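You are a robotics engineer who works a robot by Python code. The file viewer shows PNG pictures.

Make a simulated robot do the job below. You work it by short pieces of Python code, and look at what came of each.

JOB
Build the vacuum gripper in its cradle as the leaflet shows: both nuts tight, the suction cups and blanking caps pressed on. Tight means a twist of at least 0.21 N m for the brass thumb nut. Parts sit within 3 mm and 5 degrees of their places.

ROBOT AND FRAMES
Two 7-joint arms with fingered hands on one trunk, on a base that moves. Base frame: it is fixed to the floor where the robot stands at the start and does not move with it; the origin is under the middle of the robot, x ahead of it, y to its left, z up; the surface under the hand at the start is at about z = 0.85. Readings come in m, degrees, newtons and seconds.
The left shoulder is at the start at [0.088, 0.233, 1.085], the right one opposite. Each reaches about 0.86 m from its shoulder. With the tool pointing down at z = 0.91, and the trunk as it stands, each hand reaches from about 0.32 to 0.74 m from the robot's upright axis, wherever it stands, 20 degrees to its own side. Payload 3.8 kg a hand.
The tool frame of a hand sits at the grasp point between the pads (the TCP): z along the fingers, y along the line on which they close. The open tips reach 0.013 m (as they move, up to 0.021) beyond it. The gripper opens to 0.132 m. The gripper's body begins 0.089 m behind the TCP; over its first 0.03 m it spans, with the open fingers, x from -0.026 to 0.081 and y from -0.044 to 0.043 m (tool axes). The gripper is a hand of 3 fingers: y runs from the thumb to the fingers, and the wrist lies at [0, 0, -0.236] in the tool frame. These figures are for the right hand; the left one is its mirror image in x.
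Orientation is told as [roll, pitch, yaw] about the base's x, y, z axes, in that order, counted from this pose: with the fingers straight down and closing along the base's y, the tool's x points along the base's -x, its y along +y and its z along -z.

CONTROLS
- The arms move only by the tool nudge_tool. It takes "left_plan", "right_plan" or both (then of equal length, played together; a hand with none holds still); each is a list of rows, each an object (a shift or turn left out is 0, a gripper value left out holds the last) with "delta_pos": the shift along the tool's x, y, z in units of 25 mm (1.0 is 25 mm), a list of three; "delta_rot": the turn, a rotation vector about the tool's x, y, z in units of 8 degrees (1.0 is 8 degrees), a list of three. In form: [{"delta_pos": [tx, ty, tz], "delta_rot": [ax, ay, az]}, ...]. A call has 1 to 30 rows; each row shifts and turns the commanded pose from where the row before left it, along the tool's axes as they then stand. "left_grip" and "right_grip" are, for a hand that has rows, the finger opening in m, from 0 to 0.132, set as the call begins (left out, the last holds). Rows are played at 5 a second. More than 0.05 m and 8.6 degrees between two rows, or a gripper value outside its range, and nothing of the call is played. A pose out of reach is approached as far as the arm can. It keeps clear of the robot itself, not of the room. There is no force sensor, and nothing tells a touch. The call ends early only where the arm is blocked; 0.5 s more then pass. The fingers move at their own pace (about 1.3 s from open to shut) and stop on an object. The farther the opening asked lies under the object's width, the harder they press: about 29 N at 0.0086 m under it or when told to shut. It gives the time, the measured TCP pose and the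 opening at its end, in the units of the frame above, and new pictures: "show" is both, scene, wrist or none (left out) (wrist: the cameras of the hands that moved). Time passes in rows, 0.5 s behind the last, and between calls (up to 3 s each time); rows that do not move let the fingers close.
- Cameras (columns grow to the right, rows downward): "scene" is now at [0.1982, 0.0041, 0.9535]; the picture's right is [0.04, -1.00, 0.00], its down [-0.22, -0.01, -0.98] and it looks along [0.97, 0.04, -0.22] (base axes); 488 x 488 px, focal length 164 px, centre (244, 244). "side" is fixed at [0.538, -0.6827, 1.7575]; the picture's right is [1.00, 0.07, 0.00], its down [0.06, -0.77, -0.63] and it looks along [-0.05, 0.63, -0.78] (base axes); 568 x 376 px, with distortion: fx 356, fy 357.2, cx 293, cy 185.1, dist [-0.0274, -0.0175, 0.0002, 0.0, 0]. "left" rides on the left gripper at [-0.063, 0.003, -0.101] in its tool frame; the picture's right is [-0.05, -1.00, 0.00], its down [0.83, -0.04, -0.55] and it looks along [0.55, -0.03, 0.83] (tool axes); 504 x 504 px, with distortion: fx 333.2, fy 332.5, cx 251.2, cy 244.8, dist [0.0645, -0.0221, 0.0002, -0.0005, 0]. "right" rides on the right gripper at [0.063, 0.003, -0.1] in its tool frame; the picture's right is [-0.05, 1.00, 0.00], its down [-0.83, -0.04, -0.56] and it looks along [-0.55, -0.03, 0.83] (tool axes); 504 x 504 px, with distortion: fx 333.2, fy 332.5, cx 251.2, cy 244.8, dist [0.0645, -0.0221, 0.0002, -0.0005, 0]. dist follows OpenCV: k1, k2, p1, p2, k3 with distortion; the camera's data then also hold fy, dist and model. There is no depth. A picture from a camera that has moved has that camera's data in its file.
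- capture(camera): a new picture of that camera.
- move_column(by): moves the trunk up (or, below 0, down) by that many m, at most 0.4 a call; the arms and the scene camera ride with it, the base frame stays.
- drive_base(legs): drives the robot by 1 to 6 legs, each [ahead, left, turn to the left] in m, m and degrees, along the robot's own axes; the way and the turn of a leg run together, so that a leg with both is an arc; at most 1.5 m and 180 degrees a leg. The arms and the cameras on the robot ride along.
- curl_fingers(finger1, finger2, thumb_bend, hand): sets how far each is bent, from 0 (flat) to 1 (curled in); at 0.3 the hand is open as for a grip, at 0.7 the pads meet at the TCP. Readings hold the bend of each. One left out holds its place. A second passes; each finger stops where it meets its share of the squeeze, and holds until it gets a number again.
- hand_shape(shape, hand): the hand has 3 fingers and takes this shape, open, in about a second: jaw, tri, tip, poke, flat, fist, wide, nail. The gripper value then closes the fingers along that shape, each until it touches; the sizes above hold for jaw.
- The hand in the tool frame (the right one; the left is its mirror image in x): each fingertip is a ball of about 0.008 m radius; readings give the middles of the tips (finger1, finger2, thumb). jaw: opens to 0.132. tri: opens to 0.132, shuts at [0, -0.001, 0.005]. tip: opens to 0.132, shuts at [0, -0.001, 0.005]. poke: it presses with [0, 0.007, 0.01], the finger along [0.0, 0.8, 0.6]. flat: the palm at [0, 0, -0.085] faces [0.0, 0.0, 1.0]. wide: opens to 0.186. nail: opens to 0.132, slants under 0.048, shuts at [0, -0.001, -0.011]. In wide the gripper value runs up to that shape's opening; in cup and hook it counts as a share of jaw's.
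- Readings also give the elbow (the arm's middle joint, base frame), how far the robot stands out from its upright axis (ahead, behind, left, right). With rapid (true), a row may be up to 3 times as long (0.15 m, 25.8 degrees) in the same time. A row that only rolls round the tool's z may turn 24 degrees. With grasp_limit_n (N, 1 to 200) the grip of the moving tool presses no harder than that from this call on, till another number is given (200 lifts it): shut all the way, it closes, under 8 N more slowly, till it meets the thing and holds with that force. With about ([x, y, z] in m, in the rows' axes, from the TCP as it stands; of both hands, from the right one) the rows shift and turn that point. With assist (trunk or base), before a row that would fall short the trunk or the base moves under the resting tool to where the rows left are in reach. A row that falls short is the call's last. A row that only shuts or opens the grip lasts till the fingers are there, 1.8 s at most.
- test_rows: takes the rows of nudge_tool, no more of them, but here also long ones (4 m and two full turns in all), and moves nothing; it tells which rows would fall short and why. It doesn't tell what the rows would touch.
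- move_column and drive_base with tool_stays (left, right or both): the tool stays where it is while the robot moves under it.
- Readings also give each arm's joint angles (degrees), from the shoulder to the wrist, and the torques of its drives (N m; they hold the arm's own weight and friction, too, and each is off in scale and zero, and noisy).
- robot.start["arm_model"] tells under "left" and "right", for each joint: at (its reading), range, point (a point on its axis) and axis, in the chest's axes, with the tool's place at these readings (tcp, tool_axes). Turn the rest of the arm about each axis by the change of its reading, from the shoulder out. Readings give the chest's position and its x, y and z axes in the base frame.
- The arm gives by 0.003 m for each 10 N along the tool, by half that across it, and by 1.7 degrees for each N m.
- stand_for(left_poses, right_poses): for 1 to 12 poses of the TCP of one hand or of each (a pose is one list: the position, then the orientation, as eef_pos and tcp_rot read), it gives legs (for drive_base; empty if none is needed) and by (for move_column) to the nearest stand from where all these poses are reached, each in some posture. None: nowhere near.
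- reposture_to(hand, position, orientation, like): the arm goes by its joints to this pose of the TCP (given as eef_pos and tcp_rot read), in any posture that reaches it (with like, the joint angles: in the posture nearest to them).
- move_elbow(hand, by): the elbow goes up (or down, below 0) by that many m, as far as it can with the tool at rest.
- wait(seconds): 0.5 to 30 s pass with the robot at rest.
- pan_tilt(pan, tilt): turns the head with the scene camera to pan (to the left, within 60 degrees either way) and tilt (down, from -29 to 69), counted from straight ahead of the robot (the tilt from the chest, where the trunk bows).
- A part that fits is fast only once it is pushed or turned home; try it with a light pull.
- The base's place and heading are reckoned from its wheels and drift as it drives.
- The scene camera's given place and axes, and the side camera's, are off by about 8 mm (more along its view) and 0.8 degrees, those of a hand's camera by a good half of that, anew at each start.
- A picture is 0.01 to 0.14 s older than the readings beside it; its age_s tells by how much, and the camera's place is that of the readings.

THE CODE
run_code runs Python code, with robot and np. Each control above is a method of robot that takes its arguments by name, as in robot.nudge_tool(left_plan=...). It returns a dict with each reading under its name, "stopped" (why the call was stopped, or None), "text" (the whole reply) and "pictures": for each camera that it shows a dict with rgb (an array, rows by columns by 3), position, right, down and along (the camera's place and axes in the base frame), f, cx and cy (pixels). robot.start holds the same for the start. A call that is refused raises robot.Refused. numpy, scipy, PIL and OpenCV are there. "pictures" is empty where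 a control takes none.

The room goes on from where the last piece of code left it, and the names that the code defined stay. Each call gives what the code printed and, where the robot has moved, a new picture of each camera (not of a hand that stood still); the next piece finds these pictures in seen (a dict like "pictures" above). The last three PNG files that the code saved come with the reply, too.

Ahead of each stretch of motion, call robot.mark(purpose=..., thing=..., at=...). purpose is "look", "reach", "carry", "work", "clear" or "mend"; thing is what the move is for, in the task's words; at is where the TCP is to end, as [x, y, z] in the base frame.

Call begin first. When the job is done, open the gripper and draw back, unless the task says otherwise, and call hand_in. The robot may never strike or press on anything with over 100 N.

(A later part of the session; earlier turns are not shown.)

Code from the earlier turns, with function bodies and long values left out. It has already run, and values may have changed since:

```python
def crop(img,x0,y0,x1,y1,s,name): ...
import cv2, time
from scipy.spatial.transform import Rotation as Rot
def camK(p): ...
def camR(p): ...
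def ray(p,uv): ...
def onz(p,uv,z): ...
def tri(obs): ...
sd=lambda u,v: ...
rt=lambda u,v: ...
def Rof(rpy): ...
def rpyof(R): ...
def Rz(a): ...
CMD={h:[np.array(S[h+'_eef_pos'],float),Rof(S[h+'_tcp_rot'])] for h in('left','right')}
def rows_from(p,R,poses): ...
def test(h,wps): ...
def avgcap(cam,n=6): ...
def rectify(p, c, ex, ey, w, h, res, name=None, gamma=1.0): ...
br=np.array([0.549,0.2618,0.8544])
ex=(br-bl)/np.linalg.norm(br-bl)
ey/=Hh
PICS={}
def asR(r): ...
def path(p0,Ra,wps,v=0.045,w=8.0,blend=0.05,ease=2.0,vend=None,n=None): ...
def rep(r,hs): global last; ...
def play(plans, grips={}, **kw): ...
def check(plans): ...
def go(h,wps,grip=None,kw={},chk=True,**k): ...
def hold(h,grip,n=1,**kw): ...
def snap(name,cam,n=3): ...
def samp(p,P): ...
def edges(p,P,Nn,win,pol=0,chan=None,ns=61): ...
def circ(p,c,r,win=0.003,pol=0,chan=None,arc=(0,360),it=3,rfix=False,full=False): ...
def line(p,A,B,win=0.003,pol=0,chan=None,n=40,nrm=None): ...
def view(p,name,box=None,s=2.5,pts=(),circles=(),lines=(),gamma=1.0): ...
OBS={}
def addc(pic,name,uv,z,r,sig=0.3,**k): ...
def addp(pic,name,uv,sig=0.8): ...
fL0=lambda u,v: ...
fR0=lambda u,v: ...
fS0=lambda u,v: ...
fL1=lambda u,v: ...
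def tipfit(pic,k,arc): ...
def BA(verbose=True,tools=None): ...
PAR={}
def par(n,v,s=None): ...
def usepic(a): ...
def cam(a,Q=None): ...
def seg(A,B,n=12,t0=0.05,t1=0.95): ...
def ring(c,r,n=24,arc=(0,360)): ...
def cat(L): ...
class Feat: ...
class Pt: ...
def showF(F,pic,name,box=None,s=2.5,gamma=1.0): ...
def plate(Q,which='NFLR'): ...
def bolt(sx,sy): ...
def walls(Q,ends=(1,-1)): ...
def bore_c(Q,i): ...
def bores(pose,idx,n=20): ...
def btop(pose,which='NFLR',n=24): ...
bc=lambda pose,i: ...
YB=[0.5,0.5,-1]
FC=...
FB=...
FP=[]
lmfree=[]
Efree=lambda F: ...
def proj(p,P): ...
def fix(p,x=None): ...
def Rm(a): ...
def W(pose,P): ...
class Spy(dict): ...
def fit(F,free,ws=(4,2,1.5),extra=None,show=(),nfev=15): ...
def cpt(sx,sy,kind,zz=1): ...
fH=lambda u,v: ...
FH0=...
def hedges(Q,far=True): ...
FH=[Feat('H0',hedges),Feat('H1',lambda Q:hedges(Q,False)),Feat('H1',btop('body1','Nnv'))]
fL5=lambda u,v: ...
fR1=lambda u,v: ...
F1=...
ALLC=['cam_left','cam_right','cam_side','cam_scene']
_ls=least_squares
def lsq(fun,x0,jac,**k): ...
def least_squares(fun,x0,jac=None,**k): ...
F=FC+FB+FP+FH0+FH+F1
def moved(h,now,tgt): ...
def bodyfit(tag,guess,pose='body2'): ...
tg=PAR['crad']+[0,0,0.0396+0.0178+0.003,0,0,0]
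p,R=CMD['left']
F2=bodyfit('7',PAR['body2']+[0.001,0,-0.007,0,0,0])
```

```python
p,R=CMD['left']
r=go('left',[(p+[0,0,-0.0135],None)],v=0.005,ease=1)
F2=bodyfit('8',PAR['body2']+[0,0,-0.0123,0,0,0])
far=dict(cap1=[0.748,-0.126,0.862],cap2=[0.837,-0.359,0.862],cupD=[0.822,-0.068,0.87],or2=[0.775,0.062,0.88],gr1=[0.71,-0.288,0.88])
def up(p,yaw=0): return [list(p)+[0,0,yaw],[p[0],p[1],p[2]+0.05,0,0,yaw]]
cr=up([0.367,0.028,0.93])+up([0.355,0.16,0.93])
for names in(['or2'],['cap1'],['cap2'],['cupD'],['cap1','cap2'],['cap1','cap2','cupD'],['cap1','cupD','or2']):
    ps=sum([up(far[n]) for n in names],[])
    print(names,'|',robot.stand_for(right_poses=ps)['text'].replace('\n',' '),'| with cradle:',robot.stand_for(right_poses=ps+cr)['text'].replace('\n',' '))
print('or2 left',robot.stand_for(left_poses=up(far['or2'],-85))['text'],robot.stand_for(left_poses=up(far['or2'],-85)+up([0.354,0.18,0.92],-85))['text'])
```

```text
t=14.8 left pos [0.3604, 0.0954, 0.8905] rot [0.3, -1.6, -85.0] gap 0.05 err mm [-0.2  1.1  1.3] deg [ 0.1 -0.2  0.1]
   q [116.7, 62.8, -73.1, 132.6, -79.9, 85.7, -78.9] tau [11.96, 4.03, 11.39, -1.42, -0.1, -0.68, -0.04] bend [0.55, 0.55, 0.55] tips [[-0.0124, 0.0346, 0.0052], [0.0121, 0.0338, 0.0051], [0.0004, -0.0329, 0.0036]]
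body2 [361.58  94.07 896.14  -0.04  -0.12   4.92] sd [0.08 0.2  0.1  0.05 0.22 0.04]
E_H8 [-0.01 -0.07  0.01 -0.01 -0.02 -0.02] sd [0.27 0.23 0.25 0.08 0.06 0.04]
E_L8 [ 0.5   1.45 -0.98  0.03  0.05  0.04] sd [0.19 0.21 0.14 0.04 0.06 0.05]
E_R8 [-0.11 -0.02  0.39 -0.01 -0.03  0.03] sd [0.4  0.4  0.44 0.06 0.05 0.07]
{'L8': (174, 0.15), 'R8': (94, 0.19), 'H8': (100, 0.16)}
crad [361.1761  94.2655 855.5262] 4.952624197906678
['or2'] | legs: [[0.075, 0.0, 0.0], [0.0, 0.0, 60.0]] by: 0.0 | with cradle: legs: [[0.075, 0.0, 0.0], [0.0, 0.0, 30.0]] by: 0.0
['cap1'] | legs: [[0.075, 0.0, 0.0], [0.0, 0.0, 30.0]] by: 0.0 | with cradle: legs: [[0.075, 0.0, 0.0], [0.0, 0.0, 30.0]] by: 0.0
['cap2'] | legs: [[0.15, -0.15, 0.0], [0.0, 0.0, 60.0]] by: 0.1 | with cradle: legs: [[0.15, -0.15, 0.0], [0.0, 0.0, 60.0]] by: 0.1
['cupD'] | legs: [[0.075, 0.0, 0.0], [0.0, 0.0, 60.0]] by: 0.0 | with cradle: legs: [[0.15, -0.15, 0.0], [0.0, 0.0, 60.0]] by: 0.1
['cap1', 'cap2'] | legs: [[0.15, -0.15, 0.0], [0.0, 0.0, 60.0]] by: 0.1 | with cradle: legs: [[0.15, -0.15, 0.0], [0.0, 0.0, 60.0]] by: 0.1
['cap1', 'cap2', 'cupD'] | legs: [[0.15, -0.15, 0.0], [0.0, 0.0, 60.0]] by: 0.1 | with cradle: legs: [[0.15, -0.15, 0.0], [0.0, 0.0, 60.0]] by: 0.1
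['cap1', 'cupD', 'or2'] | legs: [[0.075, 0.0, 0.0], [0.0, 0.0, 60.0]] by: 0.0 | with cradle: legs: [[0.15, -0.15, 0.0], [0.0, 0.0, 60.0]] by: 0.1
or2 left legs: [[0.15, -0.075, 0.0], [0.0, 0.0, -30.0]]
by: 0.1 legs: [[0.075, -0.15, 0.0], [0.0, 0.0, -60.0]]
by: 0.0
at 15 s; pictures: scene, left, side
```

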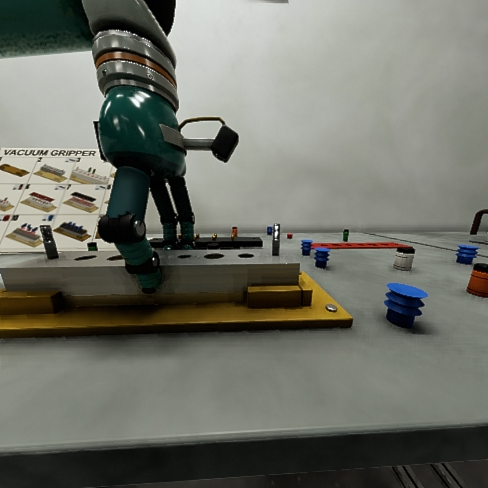

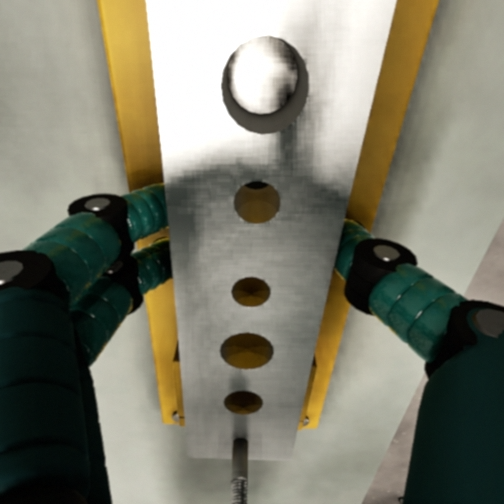

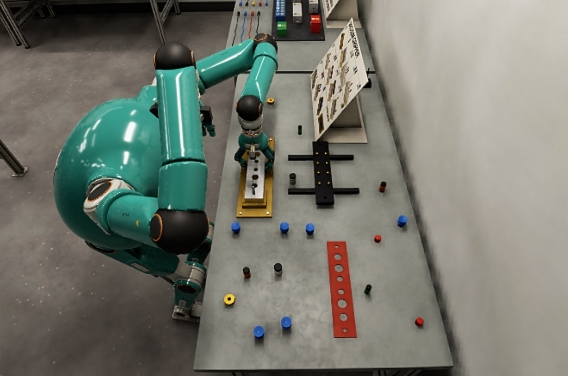

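```python
robot.mark(purpose='clear',thing='manifold body',at=[0.3606,0.0943,0.93])
p,R=CMD['left']
r=hold('left',0.068,n=2)
snap('L9','left');snap('R9','right');snap('H9','scene')
robot.mark(purpose='reach',thing='green cartridge',at=[0.491,0.311,0.88])
r=go('left',[(p+[0.005,0,0.075],None),([0.47,0.29,0.975],[0,0,-125]),([0.487,0.307,0.94],[0,0,-130])],v=0.04,blend=0.04)
snap('L10','left');snap('R10','right');snap('H10','scene');snap('S10','side')
view(PICS['L10'],'a.png',s=2.2); rectify(cam('L10'),br-ex*0.11-ey*0.08,ex,ey,0.26,0.2,0.00022,'b.png');
```

```text
t=16.8 left pos [0.3607, 0.0962, 0.8902] rot [0.4, -1.6, -85.0] gap 0.0675 err mm [0.1 1.9 1. ] deg [ 0.2 -0.3  0.1]
   q [116.5, 62.8, -73.1, 132.5, -80.2, 85.6, -79.0] tau [9.33, 3.58, 7.12, -0.69, -0.05, -0.04, -0.09] bend [0.49, 0.5, 0.49] tips [[-0.0121, 0.0422, 0.0054], [0.0123, 0.0416, 0.0047], [0.0, -0.043, 0.0047]]
t=19.6 left pos [0.4869, 0.309, 0.9411] rot [-0.3, 0.3, -129.9] gap 0.0675 err mm [-0.1  2.   1.1] deg [0.4 0.  0.1]
   q [92.4, 82.8, -45.4, 106.0, -82.0, 103.8, -172.6] tau [9.37, 5.75, 7.78, 0.0, -0.01, -0.05, 0.04] bend [0.49, 0.5, 0.49] tips [[-0.0121, 0.0422, 0.0054], [0.0123, 0.0416, 0.0047], [0.0, -0.043, 0.0047]]
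at 20 s; pictures: scene, left, side, a.png, b.png
```

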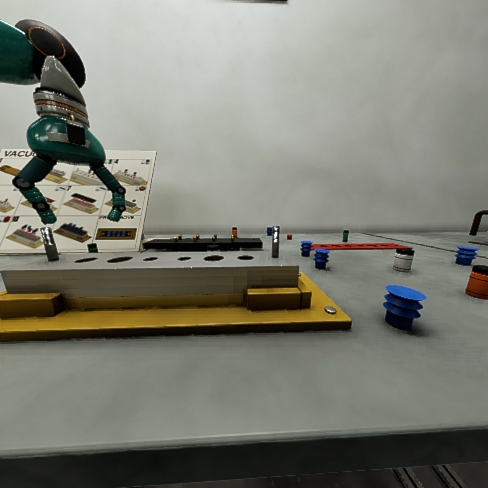

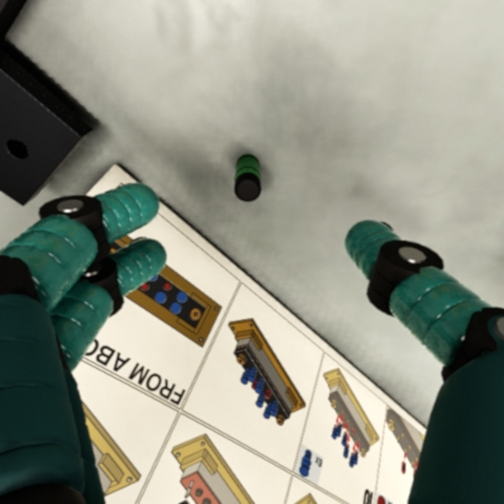

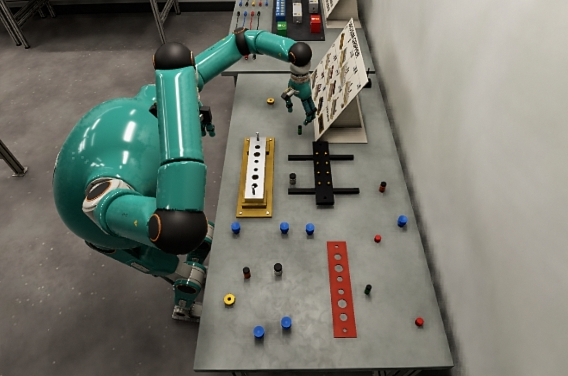

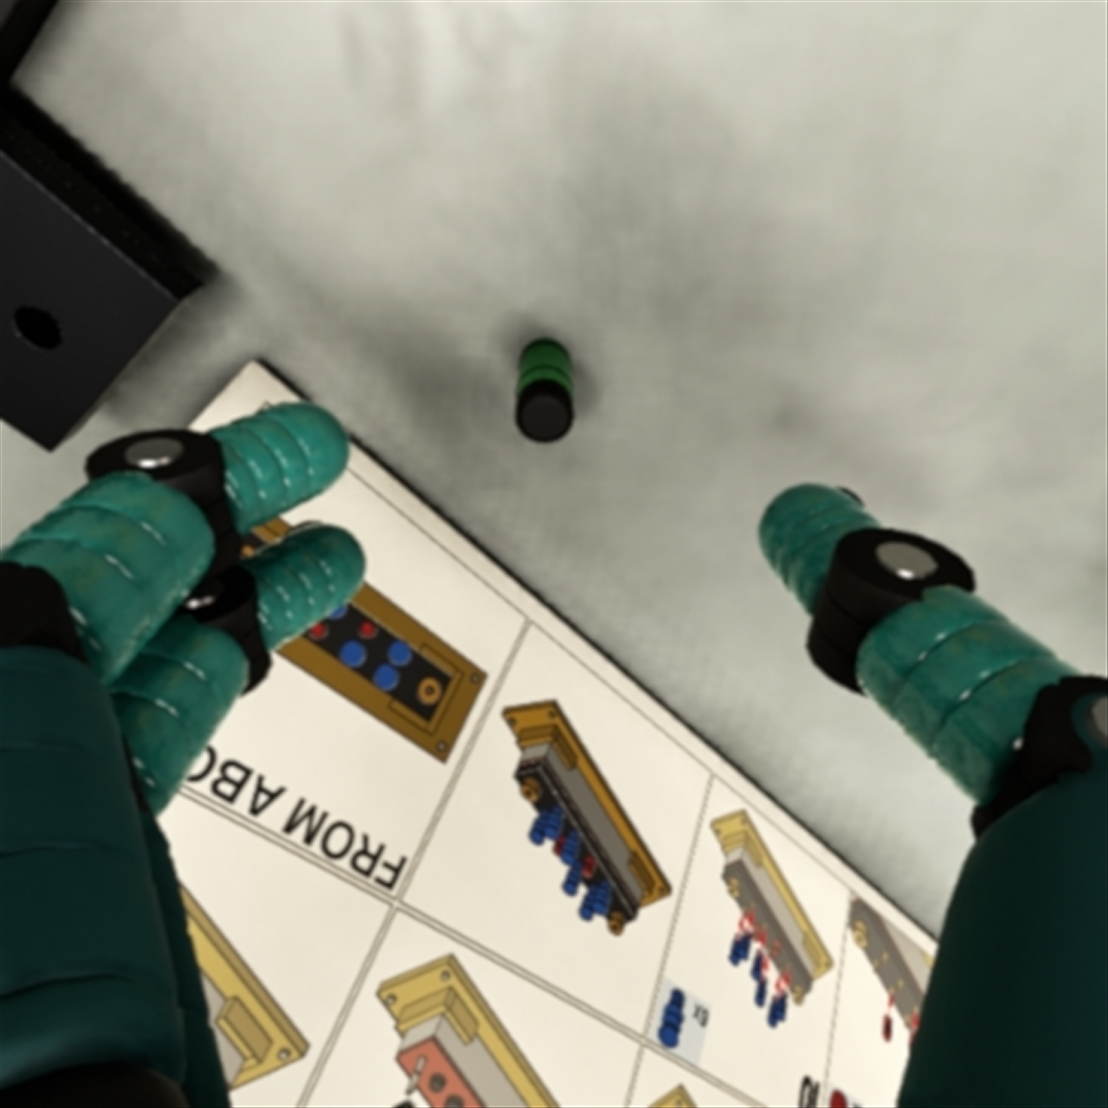

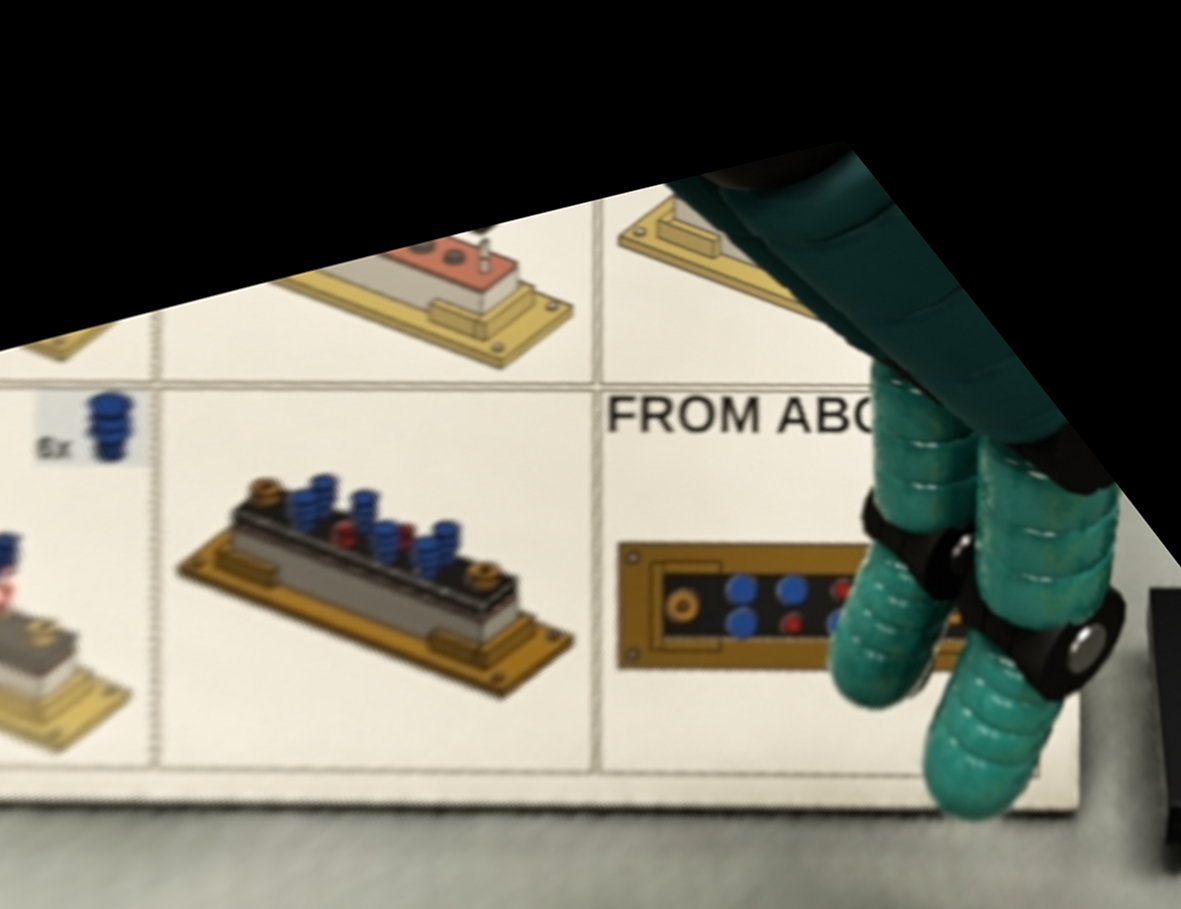

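```python
MOUNT={}
def resync(h,names,apply=True):
    ps=[PICS[n] for n in names]
    def un(x): return x[:3],Rot.from_rotvec(x[3:6]).as_matrix(),x[6:9],Rot.from_rotvec(x[9:12]).as_matrix()
    p0=ps[0]; M0=p0['tcp'][1].T@camR(p0.get('raw',p0)); m0=p0['tcp'][1].T@(p0.get('raw',p0)['position']-p0['tcp'][0]); c0=CMD[h][0].copy()
    def f(x,split=False):
        t,D,m,M=un(x); o=[]
        for p in ps:
            q=c0+t+D@(p['cmd'][0]-c0); Q=D@p['cmd'][1]; raw=p.get('raw',p)
            o.append(np.r_[(p['tcp'][0]-q)/0.0006,Rot.from_matrix(p['tcp'][1]@Q.T).as_rotvec()/0.002,(raw['position']-q-Q@(m0+m))/0.0006,Rot.from_matrix(camR(raw)@(Q@M0@M).T).as_rotvec()/0.002])
        return np.array(o) if split else np.concatenate(o)
    o=_ls(f,np.zeros(12),x_scale=1e-3); t,D,m,M=un(o.x)
    print(h,'shift mm',np.round(t*1000,2),'rot',np.round(np.degrees(o.x[3:6]),2),'mount',m0+m)
    print(np.round(f(o.x,True)*([0.6]*3+[0.115]*3+[0.6]*3+[0.115]*3),2))
    if apply:
        MOUNT[h]=(m0+m,M0@M)
        for p in PICS.values():
            if p['cam']==h and 'cmd' in p: p['cmd']=[c0+t+D@(p['cmd'][0]-c0),D@p['cmd'][1]]
        CMD[h]=[c0+t+D@(CMD[h][0]-c0),D@CMD[h][1]]
resync('left',['L0','L1','L2','L4','L5','L6','L7','L9','L10'])
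print(CMD['left'][0],rpyof(CMD['left'][1]))
for n in ['L0','L1','L2','L5','L6','L7','L8']:
    p=PICS[n]; q,Q=p['cmd']; c=cam(n); cn=fix({**p,'position':q+Q@MOUNT['left'][0],'_R':Q@MOUNT['left'][1]})
    print(n,'fitted cam - cmd cam',np.round((c['position']-cn['position'])*1000,2))
print([ (PICS[n]['position'],PICS[n]['tcp'][0]) for n in('R0','R1','R6','R7','R8','R9','R10')])
view(PICS['L10'],'a.png',(215,140,285,215),14)
```

```text
left shift mm [-0.27  1.42  1.27] rot [ 0.21 -0.05  0.11] mount [-0.0624  0.0042 -0.1006]
[[ 0.06 -0.63 -0.51 -0.21  0.05 -0.11  1.52 -0.31 -0.46 -0.07  0.07 -0.12]
 [-0.15 -1.41 -0.42  0.02 -0.24  0.09 -0.15 -1.15  0.2   0.06 -0.06 -0.05]
 [-0.52 -0.42 -0.64 -0.   -0.04  0.19  1.46  0.07 -0.42 -0.08  0.07  0.02]
 [-0.09 -1.41 -0.63 -0.01  0.06  0.19  0.68 -1.12 -0.61 -0.05  0.05  0.01]
 [ 0.55  1.02  0.81 -0.01  0.06  0.19  0.62  0.11  0.43  0.02  0.08  0.01]
 [-0.76 -0.17  0.45 -0.05 -0.26  0.24 -1.44  1.1   0.42 -0.03 -0.2   0.11]
 [-2.07  0.9   0.55 -0.05 -0.26  0.24 -0.75  0.56  0.01  0.07 -0.09  0.02]
 [-0.08  0.55  0.65 -0.05 -0.26  0.03  0.04  0.42  0.01 -0.06 -0.21  0.08]
 [ 0.17  0.58 -0.17  0.21  0.08 -0.01  0.89  1.32  0.35  0.19  0.21 -0.06]]
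[0.4867 0.3084 0.9413] [  -0.0978    0.1899 -129.8925]
L0 fitted cam - cmd cam [ 1.64 -0.23 -0.41]
L1 fitted cam - cmd cam [-0.11 -0.83 -0.18]
L2 fitted cam - cmd cam [ 1.15 -0.04 -0.33]
L5 fitted cam - cmd cam [ 0.82 -0.07  0.58]
L6 fitted cam - cmd cam [-0.87 -0.04  0.34]
L7 fitted cam - cmd cam [-0.54 -0.19  0.05]
L8 fitted cam - cmd cam [-0.24 -0.46  2.11]
[(array([ 0.2165, -0.1163,  1.2658]), array([ 0.2797, -0.1181,  1.1666])), (array([ 0.2169, -0.1162,  1.2657]), array([ 0.2802, -0.1178,  1.166 ])), (array([ 0.2169, -0.1162,  1.2657]), array([ 0.2802, -0.1178,  1.1659])), (array([ 0.217 , -0.1159,  1.2657]), array([ 0.2802, -0.1175,  1.166 ])), (array([ 0.2164, -0.116 ,  1.2658]), array([ 0.2808, -0.1181,  1.1654])), (array([ 0.2178, -0.1151,  1.265 ]), array([ 0.2806, -0.1185,  1.1653])), (array([ 0.2174, -0.1153,  1.265 ]), array([ 0.2796, -0.1197,  1.1664]))]
at 20 s; pictures: a.png
```

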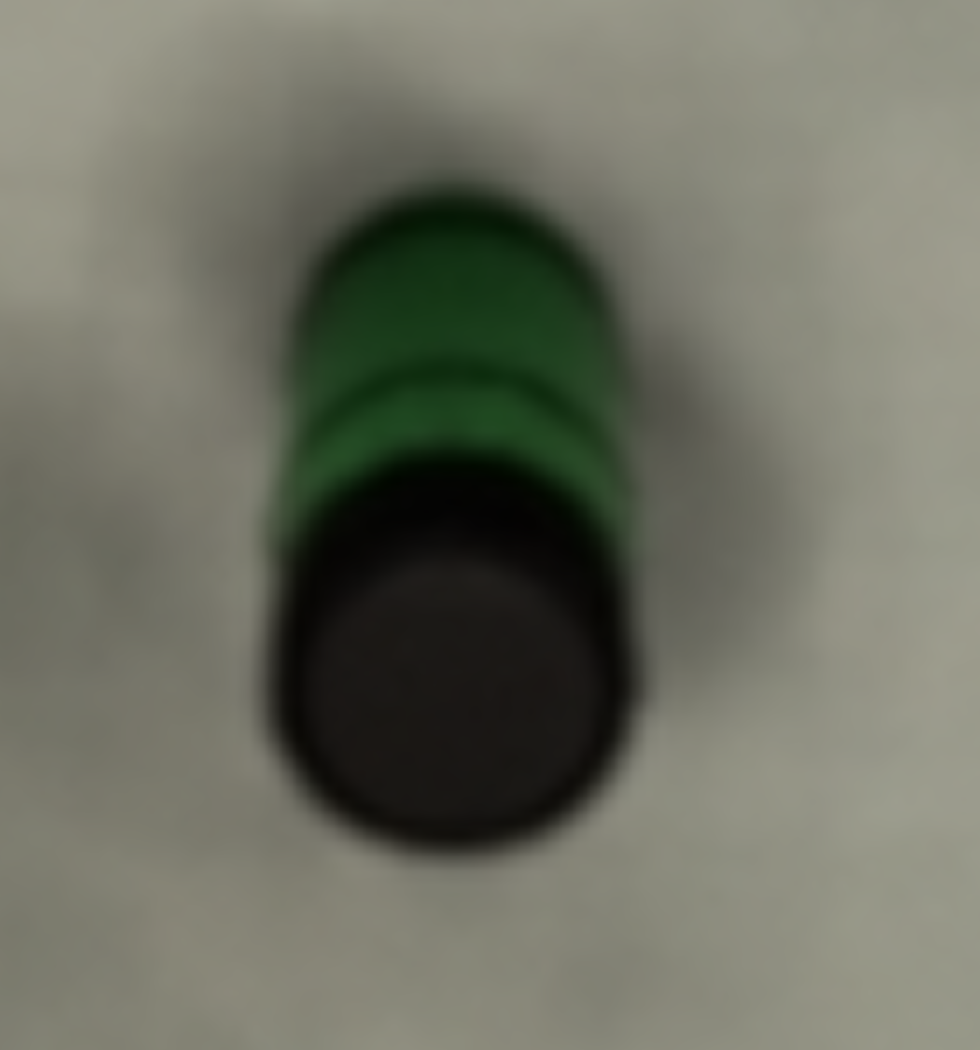

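```python
def blend(p,wc=1.0):
    h=p['cam']; raw=p.get('raw') or {k:p[k] for k in('position','right','down','along')}; p['raw']=raw; m,M=MOUNT[h]
    Rc=camR(raw)@M.T; Rs=Rot.from_matrix(np.array([p['cmd'][1],p['tcp'][1],Rc])).mean([wc*0.7+1e-9,1,1]).as_matrix()
    c=(wc*(p['cmd'][0]+p['cmd'][1]@m)+(p['tcp'][0]+Rs@m)+raw['position'])/(2+wc)
    p['position']=c; p['_R']=Rs@M; p['right'],p['down'],p['along']=p['_R'].T; p['T']=[c-Rs@m,Rs]
_snap=snap
def snap(name,c,n=3,wc=1.0):
    p=_snap(name,c,n); PAR.pop('E_'+name,None)
    if c in MOUNT: blend(p,wc)
    usepic(name); return p
blend(PICS['L10']); usepic('L10')
def tool(a):  # best tool pose of a picture
    p=cam(a); h=p['cam']; x=PAR['cam_'+h]; Rn=p['_R']@cv2.Rodrigues(x[3:].copy())[0].T; c=p['position']-Rn@x[:3]; R=Rn@MOUNT[h][1].T; return c-R@MOUNT[h][0],R
def sil(pic,pose,dims,parts='tsb',n=14):
    # dims: r, h, r_top, side from, side to
    C=cam(pic)['position']
    def fn(Q):
        X=Q[pose]; r,h,rt=Q[dims][:3]; c=Rm(X[3:]).T@(C-X[:3]); a0=np.degrees(np.arctan2(c[1],c[0])); D=np.hypot(c[0],c[1]); al=np.degrees(np.arccos(min(r/D,1))); L=[]
        if 't' in parts: L.append(ring([0,0,h],rt,n,(a0+al+8,a0+360-al)))
        if 'b' in parts: L.append(ring([0,0,0],r,n,(a0-al+12,a0+al-4)))
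        if 'k' in parts: L.append(ring([0,0,Q[dims][3]],rt,n,(a0-al+15,a0+al-8)))
        for s in(1,-1):
            if 's' in parts:
                u=np.array([np.cos(np.radians(a0+s*al)),np.sin(np.radians(a0+s*al)),0])*r; L.append(seg(u+[0,0,0.001],u+[0,0,Q[dims][3] if len(Q[dims])>3 else h],n//2+2))
        return tuple(W(X,a) for a in cat(L))
    return fn
ZT=0.8496
def standing(n,xy): par(n,[xy[0],xy[1],ZT,0,0,0],[.02,.02,.0003,1e-5,1e-5,1e-5])
par('green',[0.0065,0.033,0.006,0.026],[.002,.004,.002,.004])
standing('gr2',onz(cam('L10'),(247.3,188.5),ZT+0.033))
Fg=[Feat('L10',sil('L10','gr2','green','tsbk'))]
Fg+=[Pt('H0',lambda Q:Q['gr2'][:3]+[0,0,Q['green'][1]],fH(311,14),.5),Pt('S0',lambda Q:Q['gr2'][:3]+[0,0,Q['green'][1]],OBS[('S0','gr2')][0],.5),Feat('L1',sil('L1','gr2','green','tsb'))]
fit(Fg[:1],['gr2','green'],ws=(3,2,1.5),show=True)
fit(Fg,['gr2','green','E_L10'],ws=(2,1.5),show=True)
showF(Fg,'L10','a.png',(215,140,285,215),14); showF(Fg,'L1','b.png',(370,335,420,395),14)
t,R=tool('L10'); print(t)
view(cam('L10'),'c.png',(60,150,460,320),3.2,pts=[t+R@v for v in PICS['L10']['tips']]);
```

```text
gr2 [492.11 310.73 849.6   -0.    -0.    -0.  ] sd [0.12 0.16 0.3  0.   0.   0.  ]
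green [ 6.82 33.57  6.69 27.59] sd [0.09 0.55 0.14 0.62]
{'L10': (60, 0.09)}
gr2 [492.99 310.72 849.18  -0.    -0.     0.  ] sd [0.21 0.3  0.24 0.   0.   0.  ]
green [ 6.69 34.13  6.63 27.76] sd [0.07 0.26 0.12 0.59]
E_L10 [-0.56  0.31  0.23 -0.04 -0.04 -0.  ] sd [0.35 0.27 0.47 0.07 0.08 0.08]
{'L10': (60, 0.13), 'H0': (2, 0.79), 'S0': (2, 0.22), 'L1': (46, 0.24)}
[0.4878 0.3092 0.9414]
at 20 s; pictures: a.png, b.png, c.png
```

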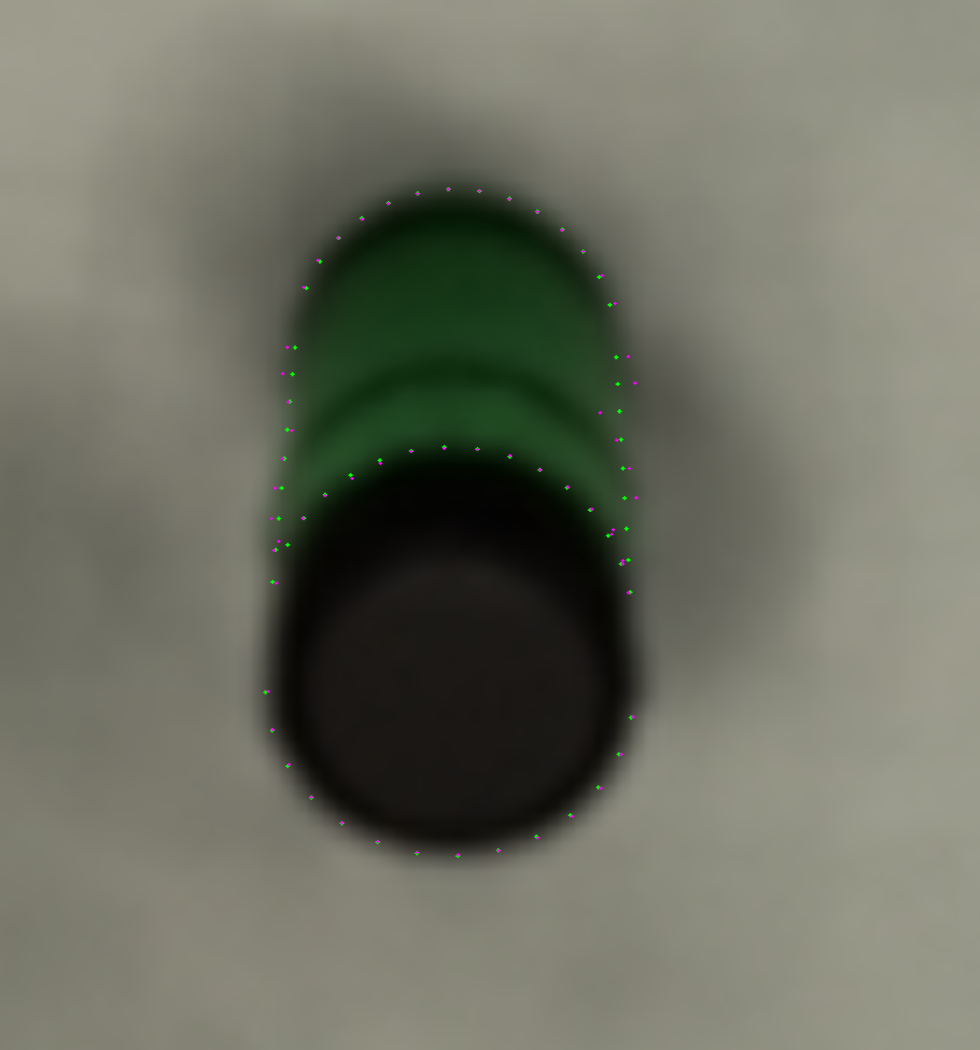

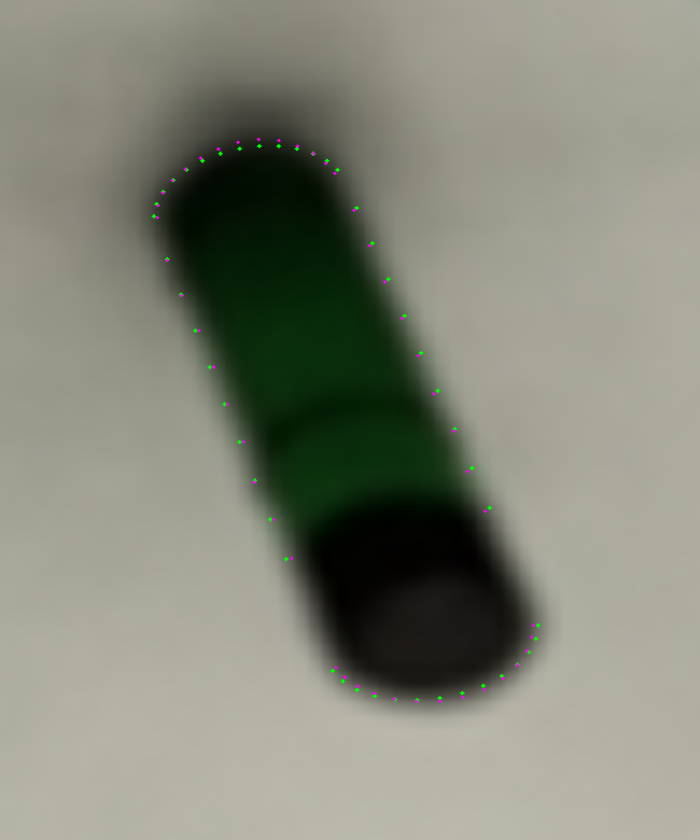

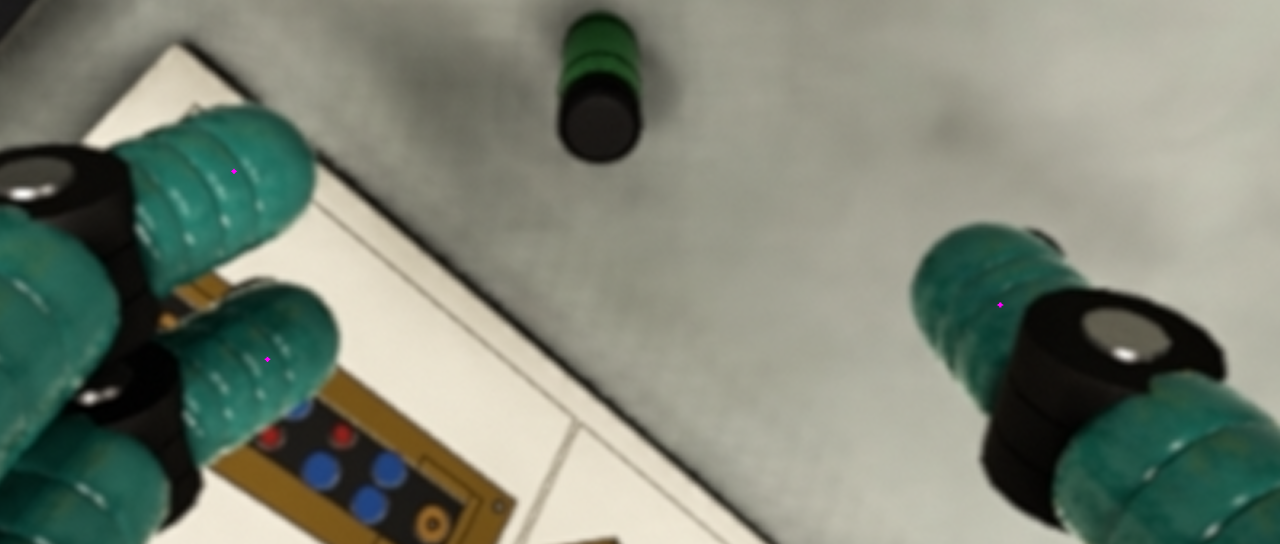

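```python
def grasp_pose(c,z,rpy,off=(0,0.003)):
    R=asR(rpy); return np.array([c[0],c[1],z])-R@np.array([off[0],off[1],0]),R
g,R=grasp_pose([0.4924,0.3105],0.8815,[0,0,-120])
robot.mark(purpose='reach',thing='green cartridge',at=list(g))
r=go('left',[(g+[0,0,0.025],R),(g,R)],grip=0.034,v=0.025,vend=0.006)
snap('L11','left')
F=[Feat('L11',sil('L11','gr2','green','tsbk'))]
fit(F,['E_L11'],ws=(6,3,1.5),show=True)
t,Q=tool('L11'); print('top in tool frame mm',1000*Q.T@(PAR['gr2'][:3]+[0,0,0.034]-t))
showF(F,'L11','a.png',(140,130,380,330),4.5)
```

```text
t=21.2 left pos [0.4896, 0.312, 0.8824] rot [-0.2, -0.1, -119.9] gap 0.0332 err mm [-0.2  0.   0.9] deg [0.  0.2 0.1]
   q [85.7, 82.4, -47.5, 107.4, -86.4, 96.5, -163.4] tau [8.88, 7.31, 8.61, 0.34, 0.05, -0.1, -0.07] bend [0.6, 0.6, 0.6] tips [[-0.0127, 0.0248, 0.0042], [0.0122, 0.0241, 0.0051], [-0.0005, -0.0265, 0.0042]]
E_L11 [-1.19  0.23  0.13 -0.01 -0.03  0.03] sd [0.17 0.17 0.3  0.08 0.08 0.08]
{'L11': (60, 0.15)}
top in tool frame mm [ 0.047   1.9441 -1.5719]
at 21 s; pictures: scene, left, side, a.png
```

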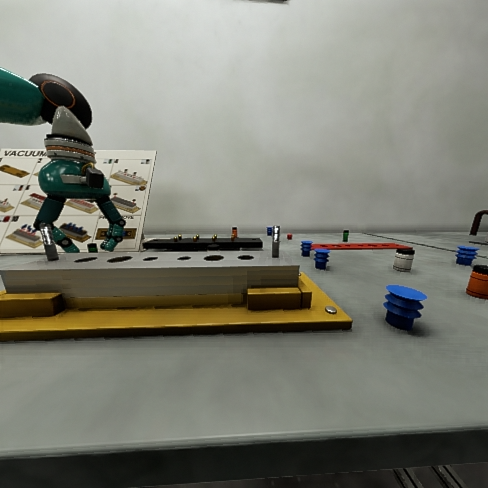

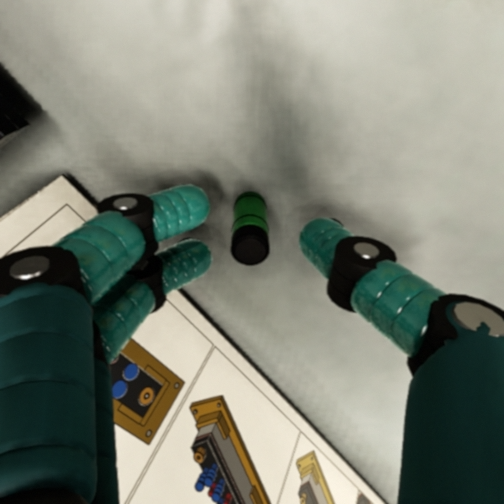

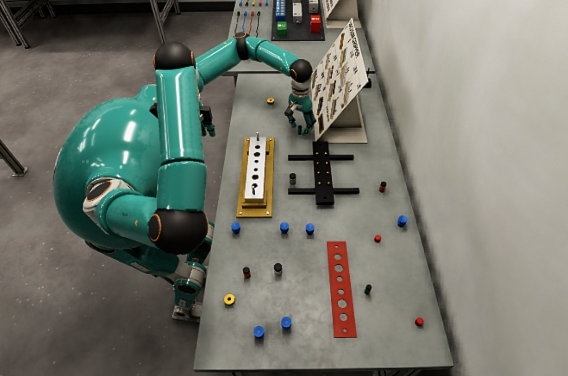

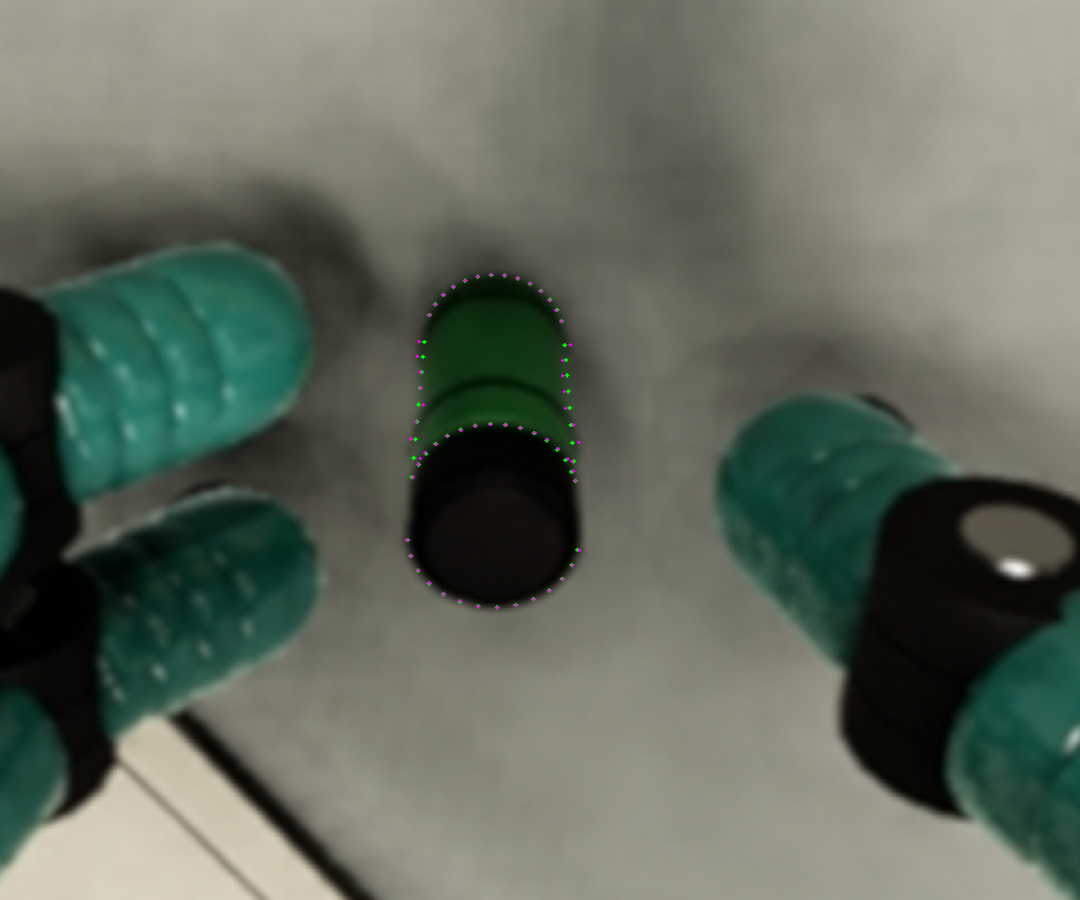

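```python
p,R=CMD['left']
r=go('left',[(p+R@[0,-0.0005,0.002],None)],n=1)
r=hold('left',0.0,kw={}) if False else hold('left',0.0,grasp_limit_n=7)
snap('L12','left')
F=[Feat('L12',sil('L12','gr2','green','tsbk'))]; F[0].search(3)
showF(F,'L12','a.png',(140,130,380,330),4.5)
```

```text
t=21.8 left pos [0.4886, 0.3118, 0.8803] rot [-0.1, -0.1, -119.9] gap 0.0335 err mm [-0.8 -0.4  0.8] deg [-0.   0.1  0.1]
   q [85.4, 82.5, -47.5, 107.7, -86.5, 96.3, -163.4] tau [8.83, 6.5, 8.72, -0.22, 0.02, -0.04, -0.02] bend [0.6, 0.6, 0.6] tips [[-0.0127, 0.0248, 0.0042], [0.0122, 0.0241, 0.0051], [-0.0005, -0.0265, 0.0042]]
t=23.6 left pos [0.489, 0.3117, 0.8802] rot [-0.1, -0.1, -119.9] gap 0.0048 err mm [-0.4 -0.5  0.7] deg [-0.   0.1  0.1]
   q [85.5, 82.5, -47.6, 107.6, -86.5, 96.3, -163.4] tau [8.62, 6.67, 8.65, -0.02, 0.01, -0.09, 0.0] bend [0.69, 0.69, 0.69] tips [[-0.0123, 0.0096, 0.0055], [0.0118, 0.0097, 0.0047], [0.0003, -0.0099, 0.0038]]
at 24 s; pictures: scene, left, side, a.png
```

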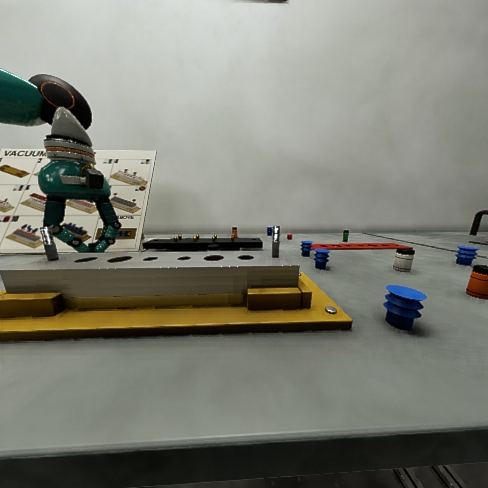

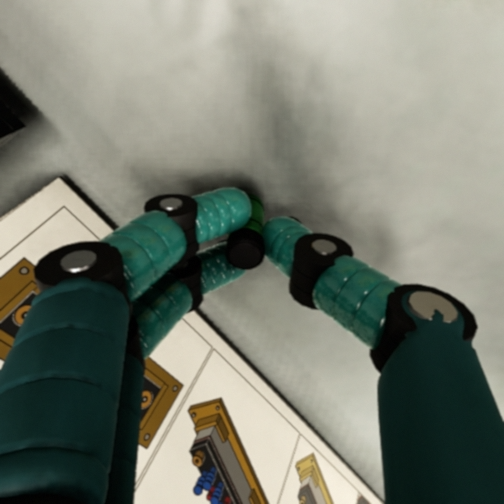

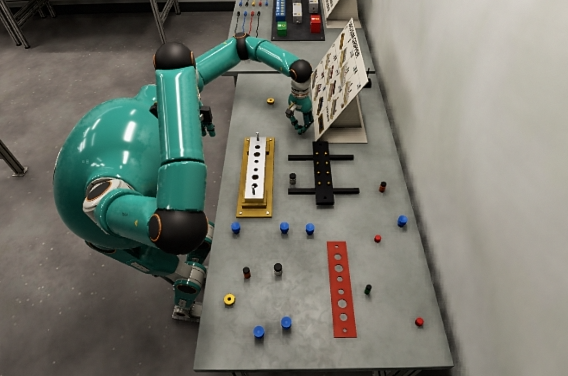

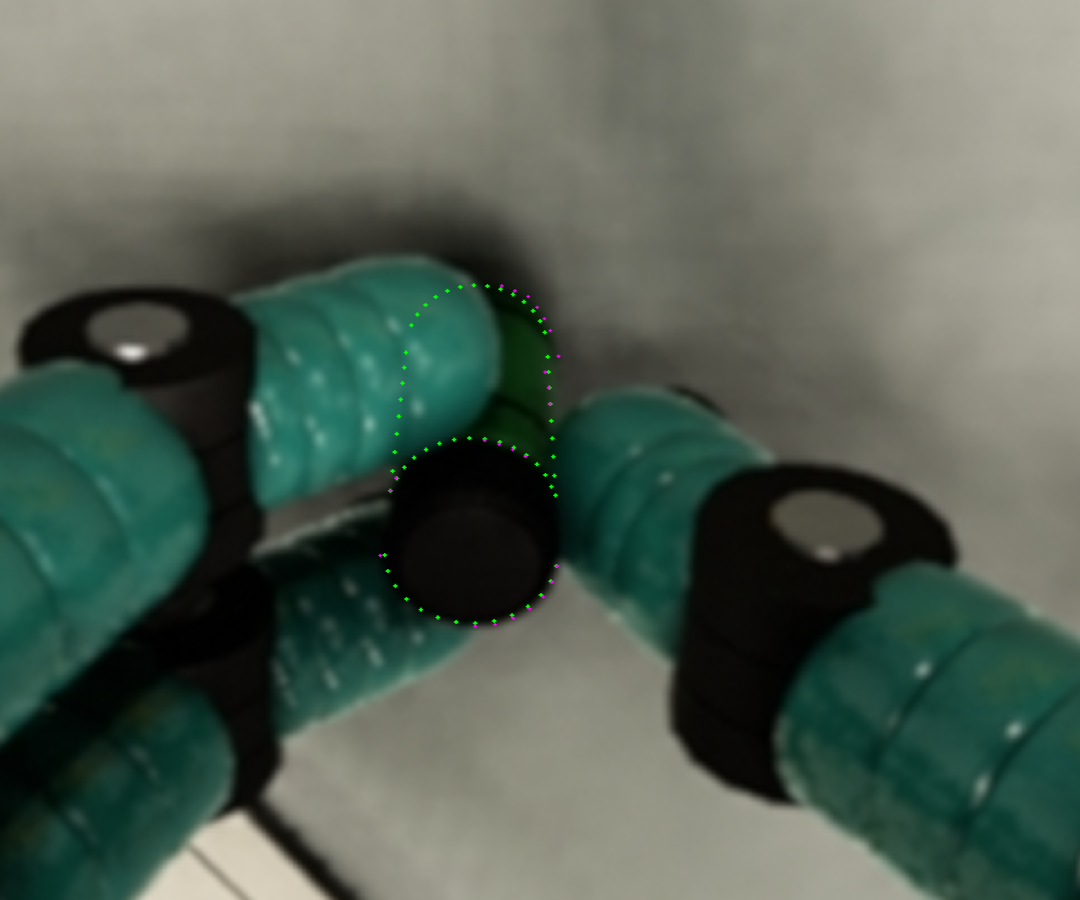

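```python
par('body',PAR['body2']*[1,1,1,0,0,1],[.002,.002,.002,1e-4,1e-4,.01])
FS=[Feat('L9',bores('body',[1,2,3,4,5])),Feat('L9',btop('body','NF')),Feat('R10',bores('body',[4,5,6])),Feat('R10',btop('body','NFR')),Feat('R10',lambda Q:plate(Q,'R'),chan=YB),Feat('R10',lambda Q:plate(Q,'N'),sig=1),Feat('H10',lambda Q:hedges(Q,False)),Feat('H10',btop('body','N')),Feat('L9',lambda Q:plate(Q,'NF'),chan=YB)]
fit(FS,['body']+Efree(FS),ws=(5,2.5,1.5),show=True)
BORE=lambda i:W(PAR['body'],bore_c(PAR,i)[0])
off=PAR['gr2'][:3]-CMD['left'][0]; print(off)
tg=BORE(3)+[0,0,0.004]-off
robot.mark(purpose='carry',thing='green cartridge',at=list(tg-[0,0,0.02]))
p,R=CMD['left']
r=go('left',[(p+[0,0,0.085],None),(tg+[0,0,0.035],None),(tg,None)],v=0.04,vend=0.008,blend=0.04)
snap('L13','left');snap('R13','right');snap('H13','scene')
view(PICS['L13'],'a.png',s=2.2);view(PICS['H13'],'b.png',(60,190,220,290),8);view(PICS['R13'],'c.png',(380,80,504,220),7);
```

```text
body [361.52  94.43 896.26   0.    -0.     4.94] sd [0.08 0.22 0.09 0.01 0.01 0.04]
E_H10 [-0.14 -0.32 -0.32  0.02 -0.03  0.01] sd [0.27 0.22 0.2  0.08 0.06 0.03]
E_L9 [-0.17 -0.18 -1.   -0.05  0.01  0.02] sd [0.2  0.2  0.14 0.04 0.06 0.05]
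E_R10 [-0.77 -0.47 -0.27  0.12 -0.15 -0.07] sd [0.4  0.4  0.42 0.06 0.05 0.06]
{'L9': (172, 0.13), 'R10': (130, 0.26), 'H10': (105, 0.17)}
[ 0.0036 -0.0015 -0.0303]
t=26.6 left pos [0.3568, 0.1144, 0.93] rot [-0.1, -0.1, -119.9] gap 0.0048 err mm [ 0.5  0.5 -0.6] deg [-0.   0.1  0.1]
   q [109.4, 62.4, -56.8, 131.7, -75.1, 98.8, -113.9] tau [9.42, 3.49, 6.83, -0.79, -0.01, -0.15, -0.06] bend [0.69, 0.69, 0.69] tips [[-0.0123, 0.0096, 0.0055], [0.0118, 0.0097, 0.0047], [0.0003, -0.0099, 0.0038]]
at 27 s; pictures: scene, left, side, a.png, b.png, c.png
```

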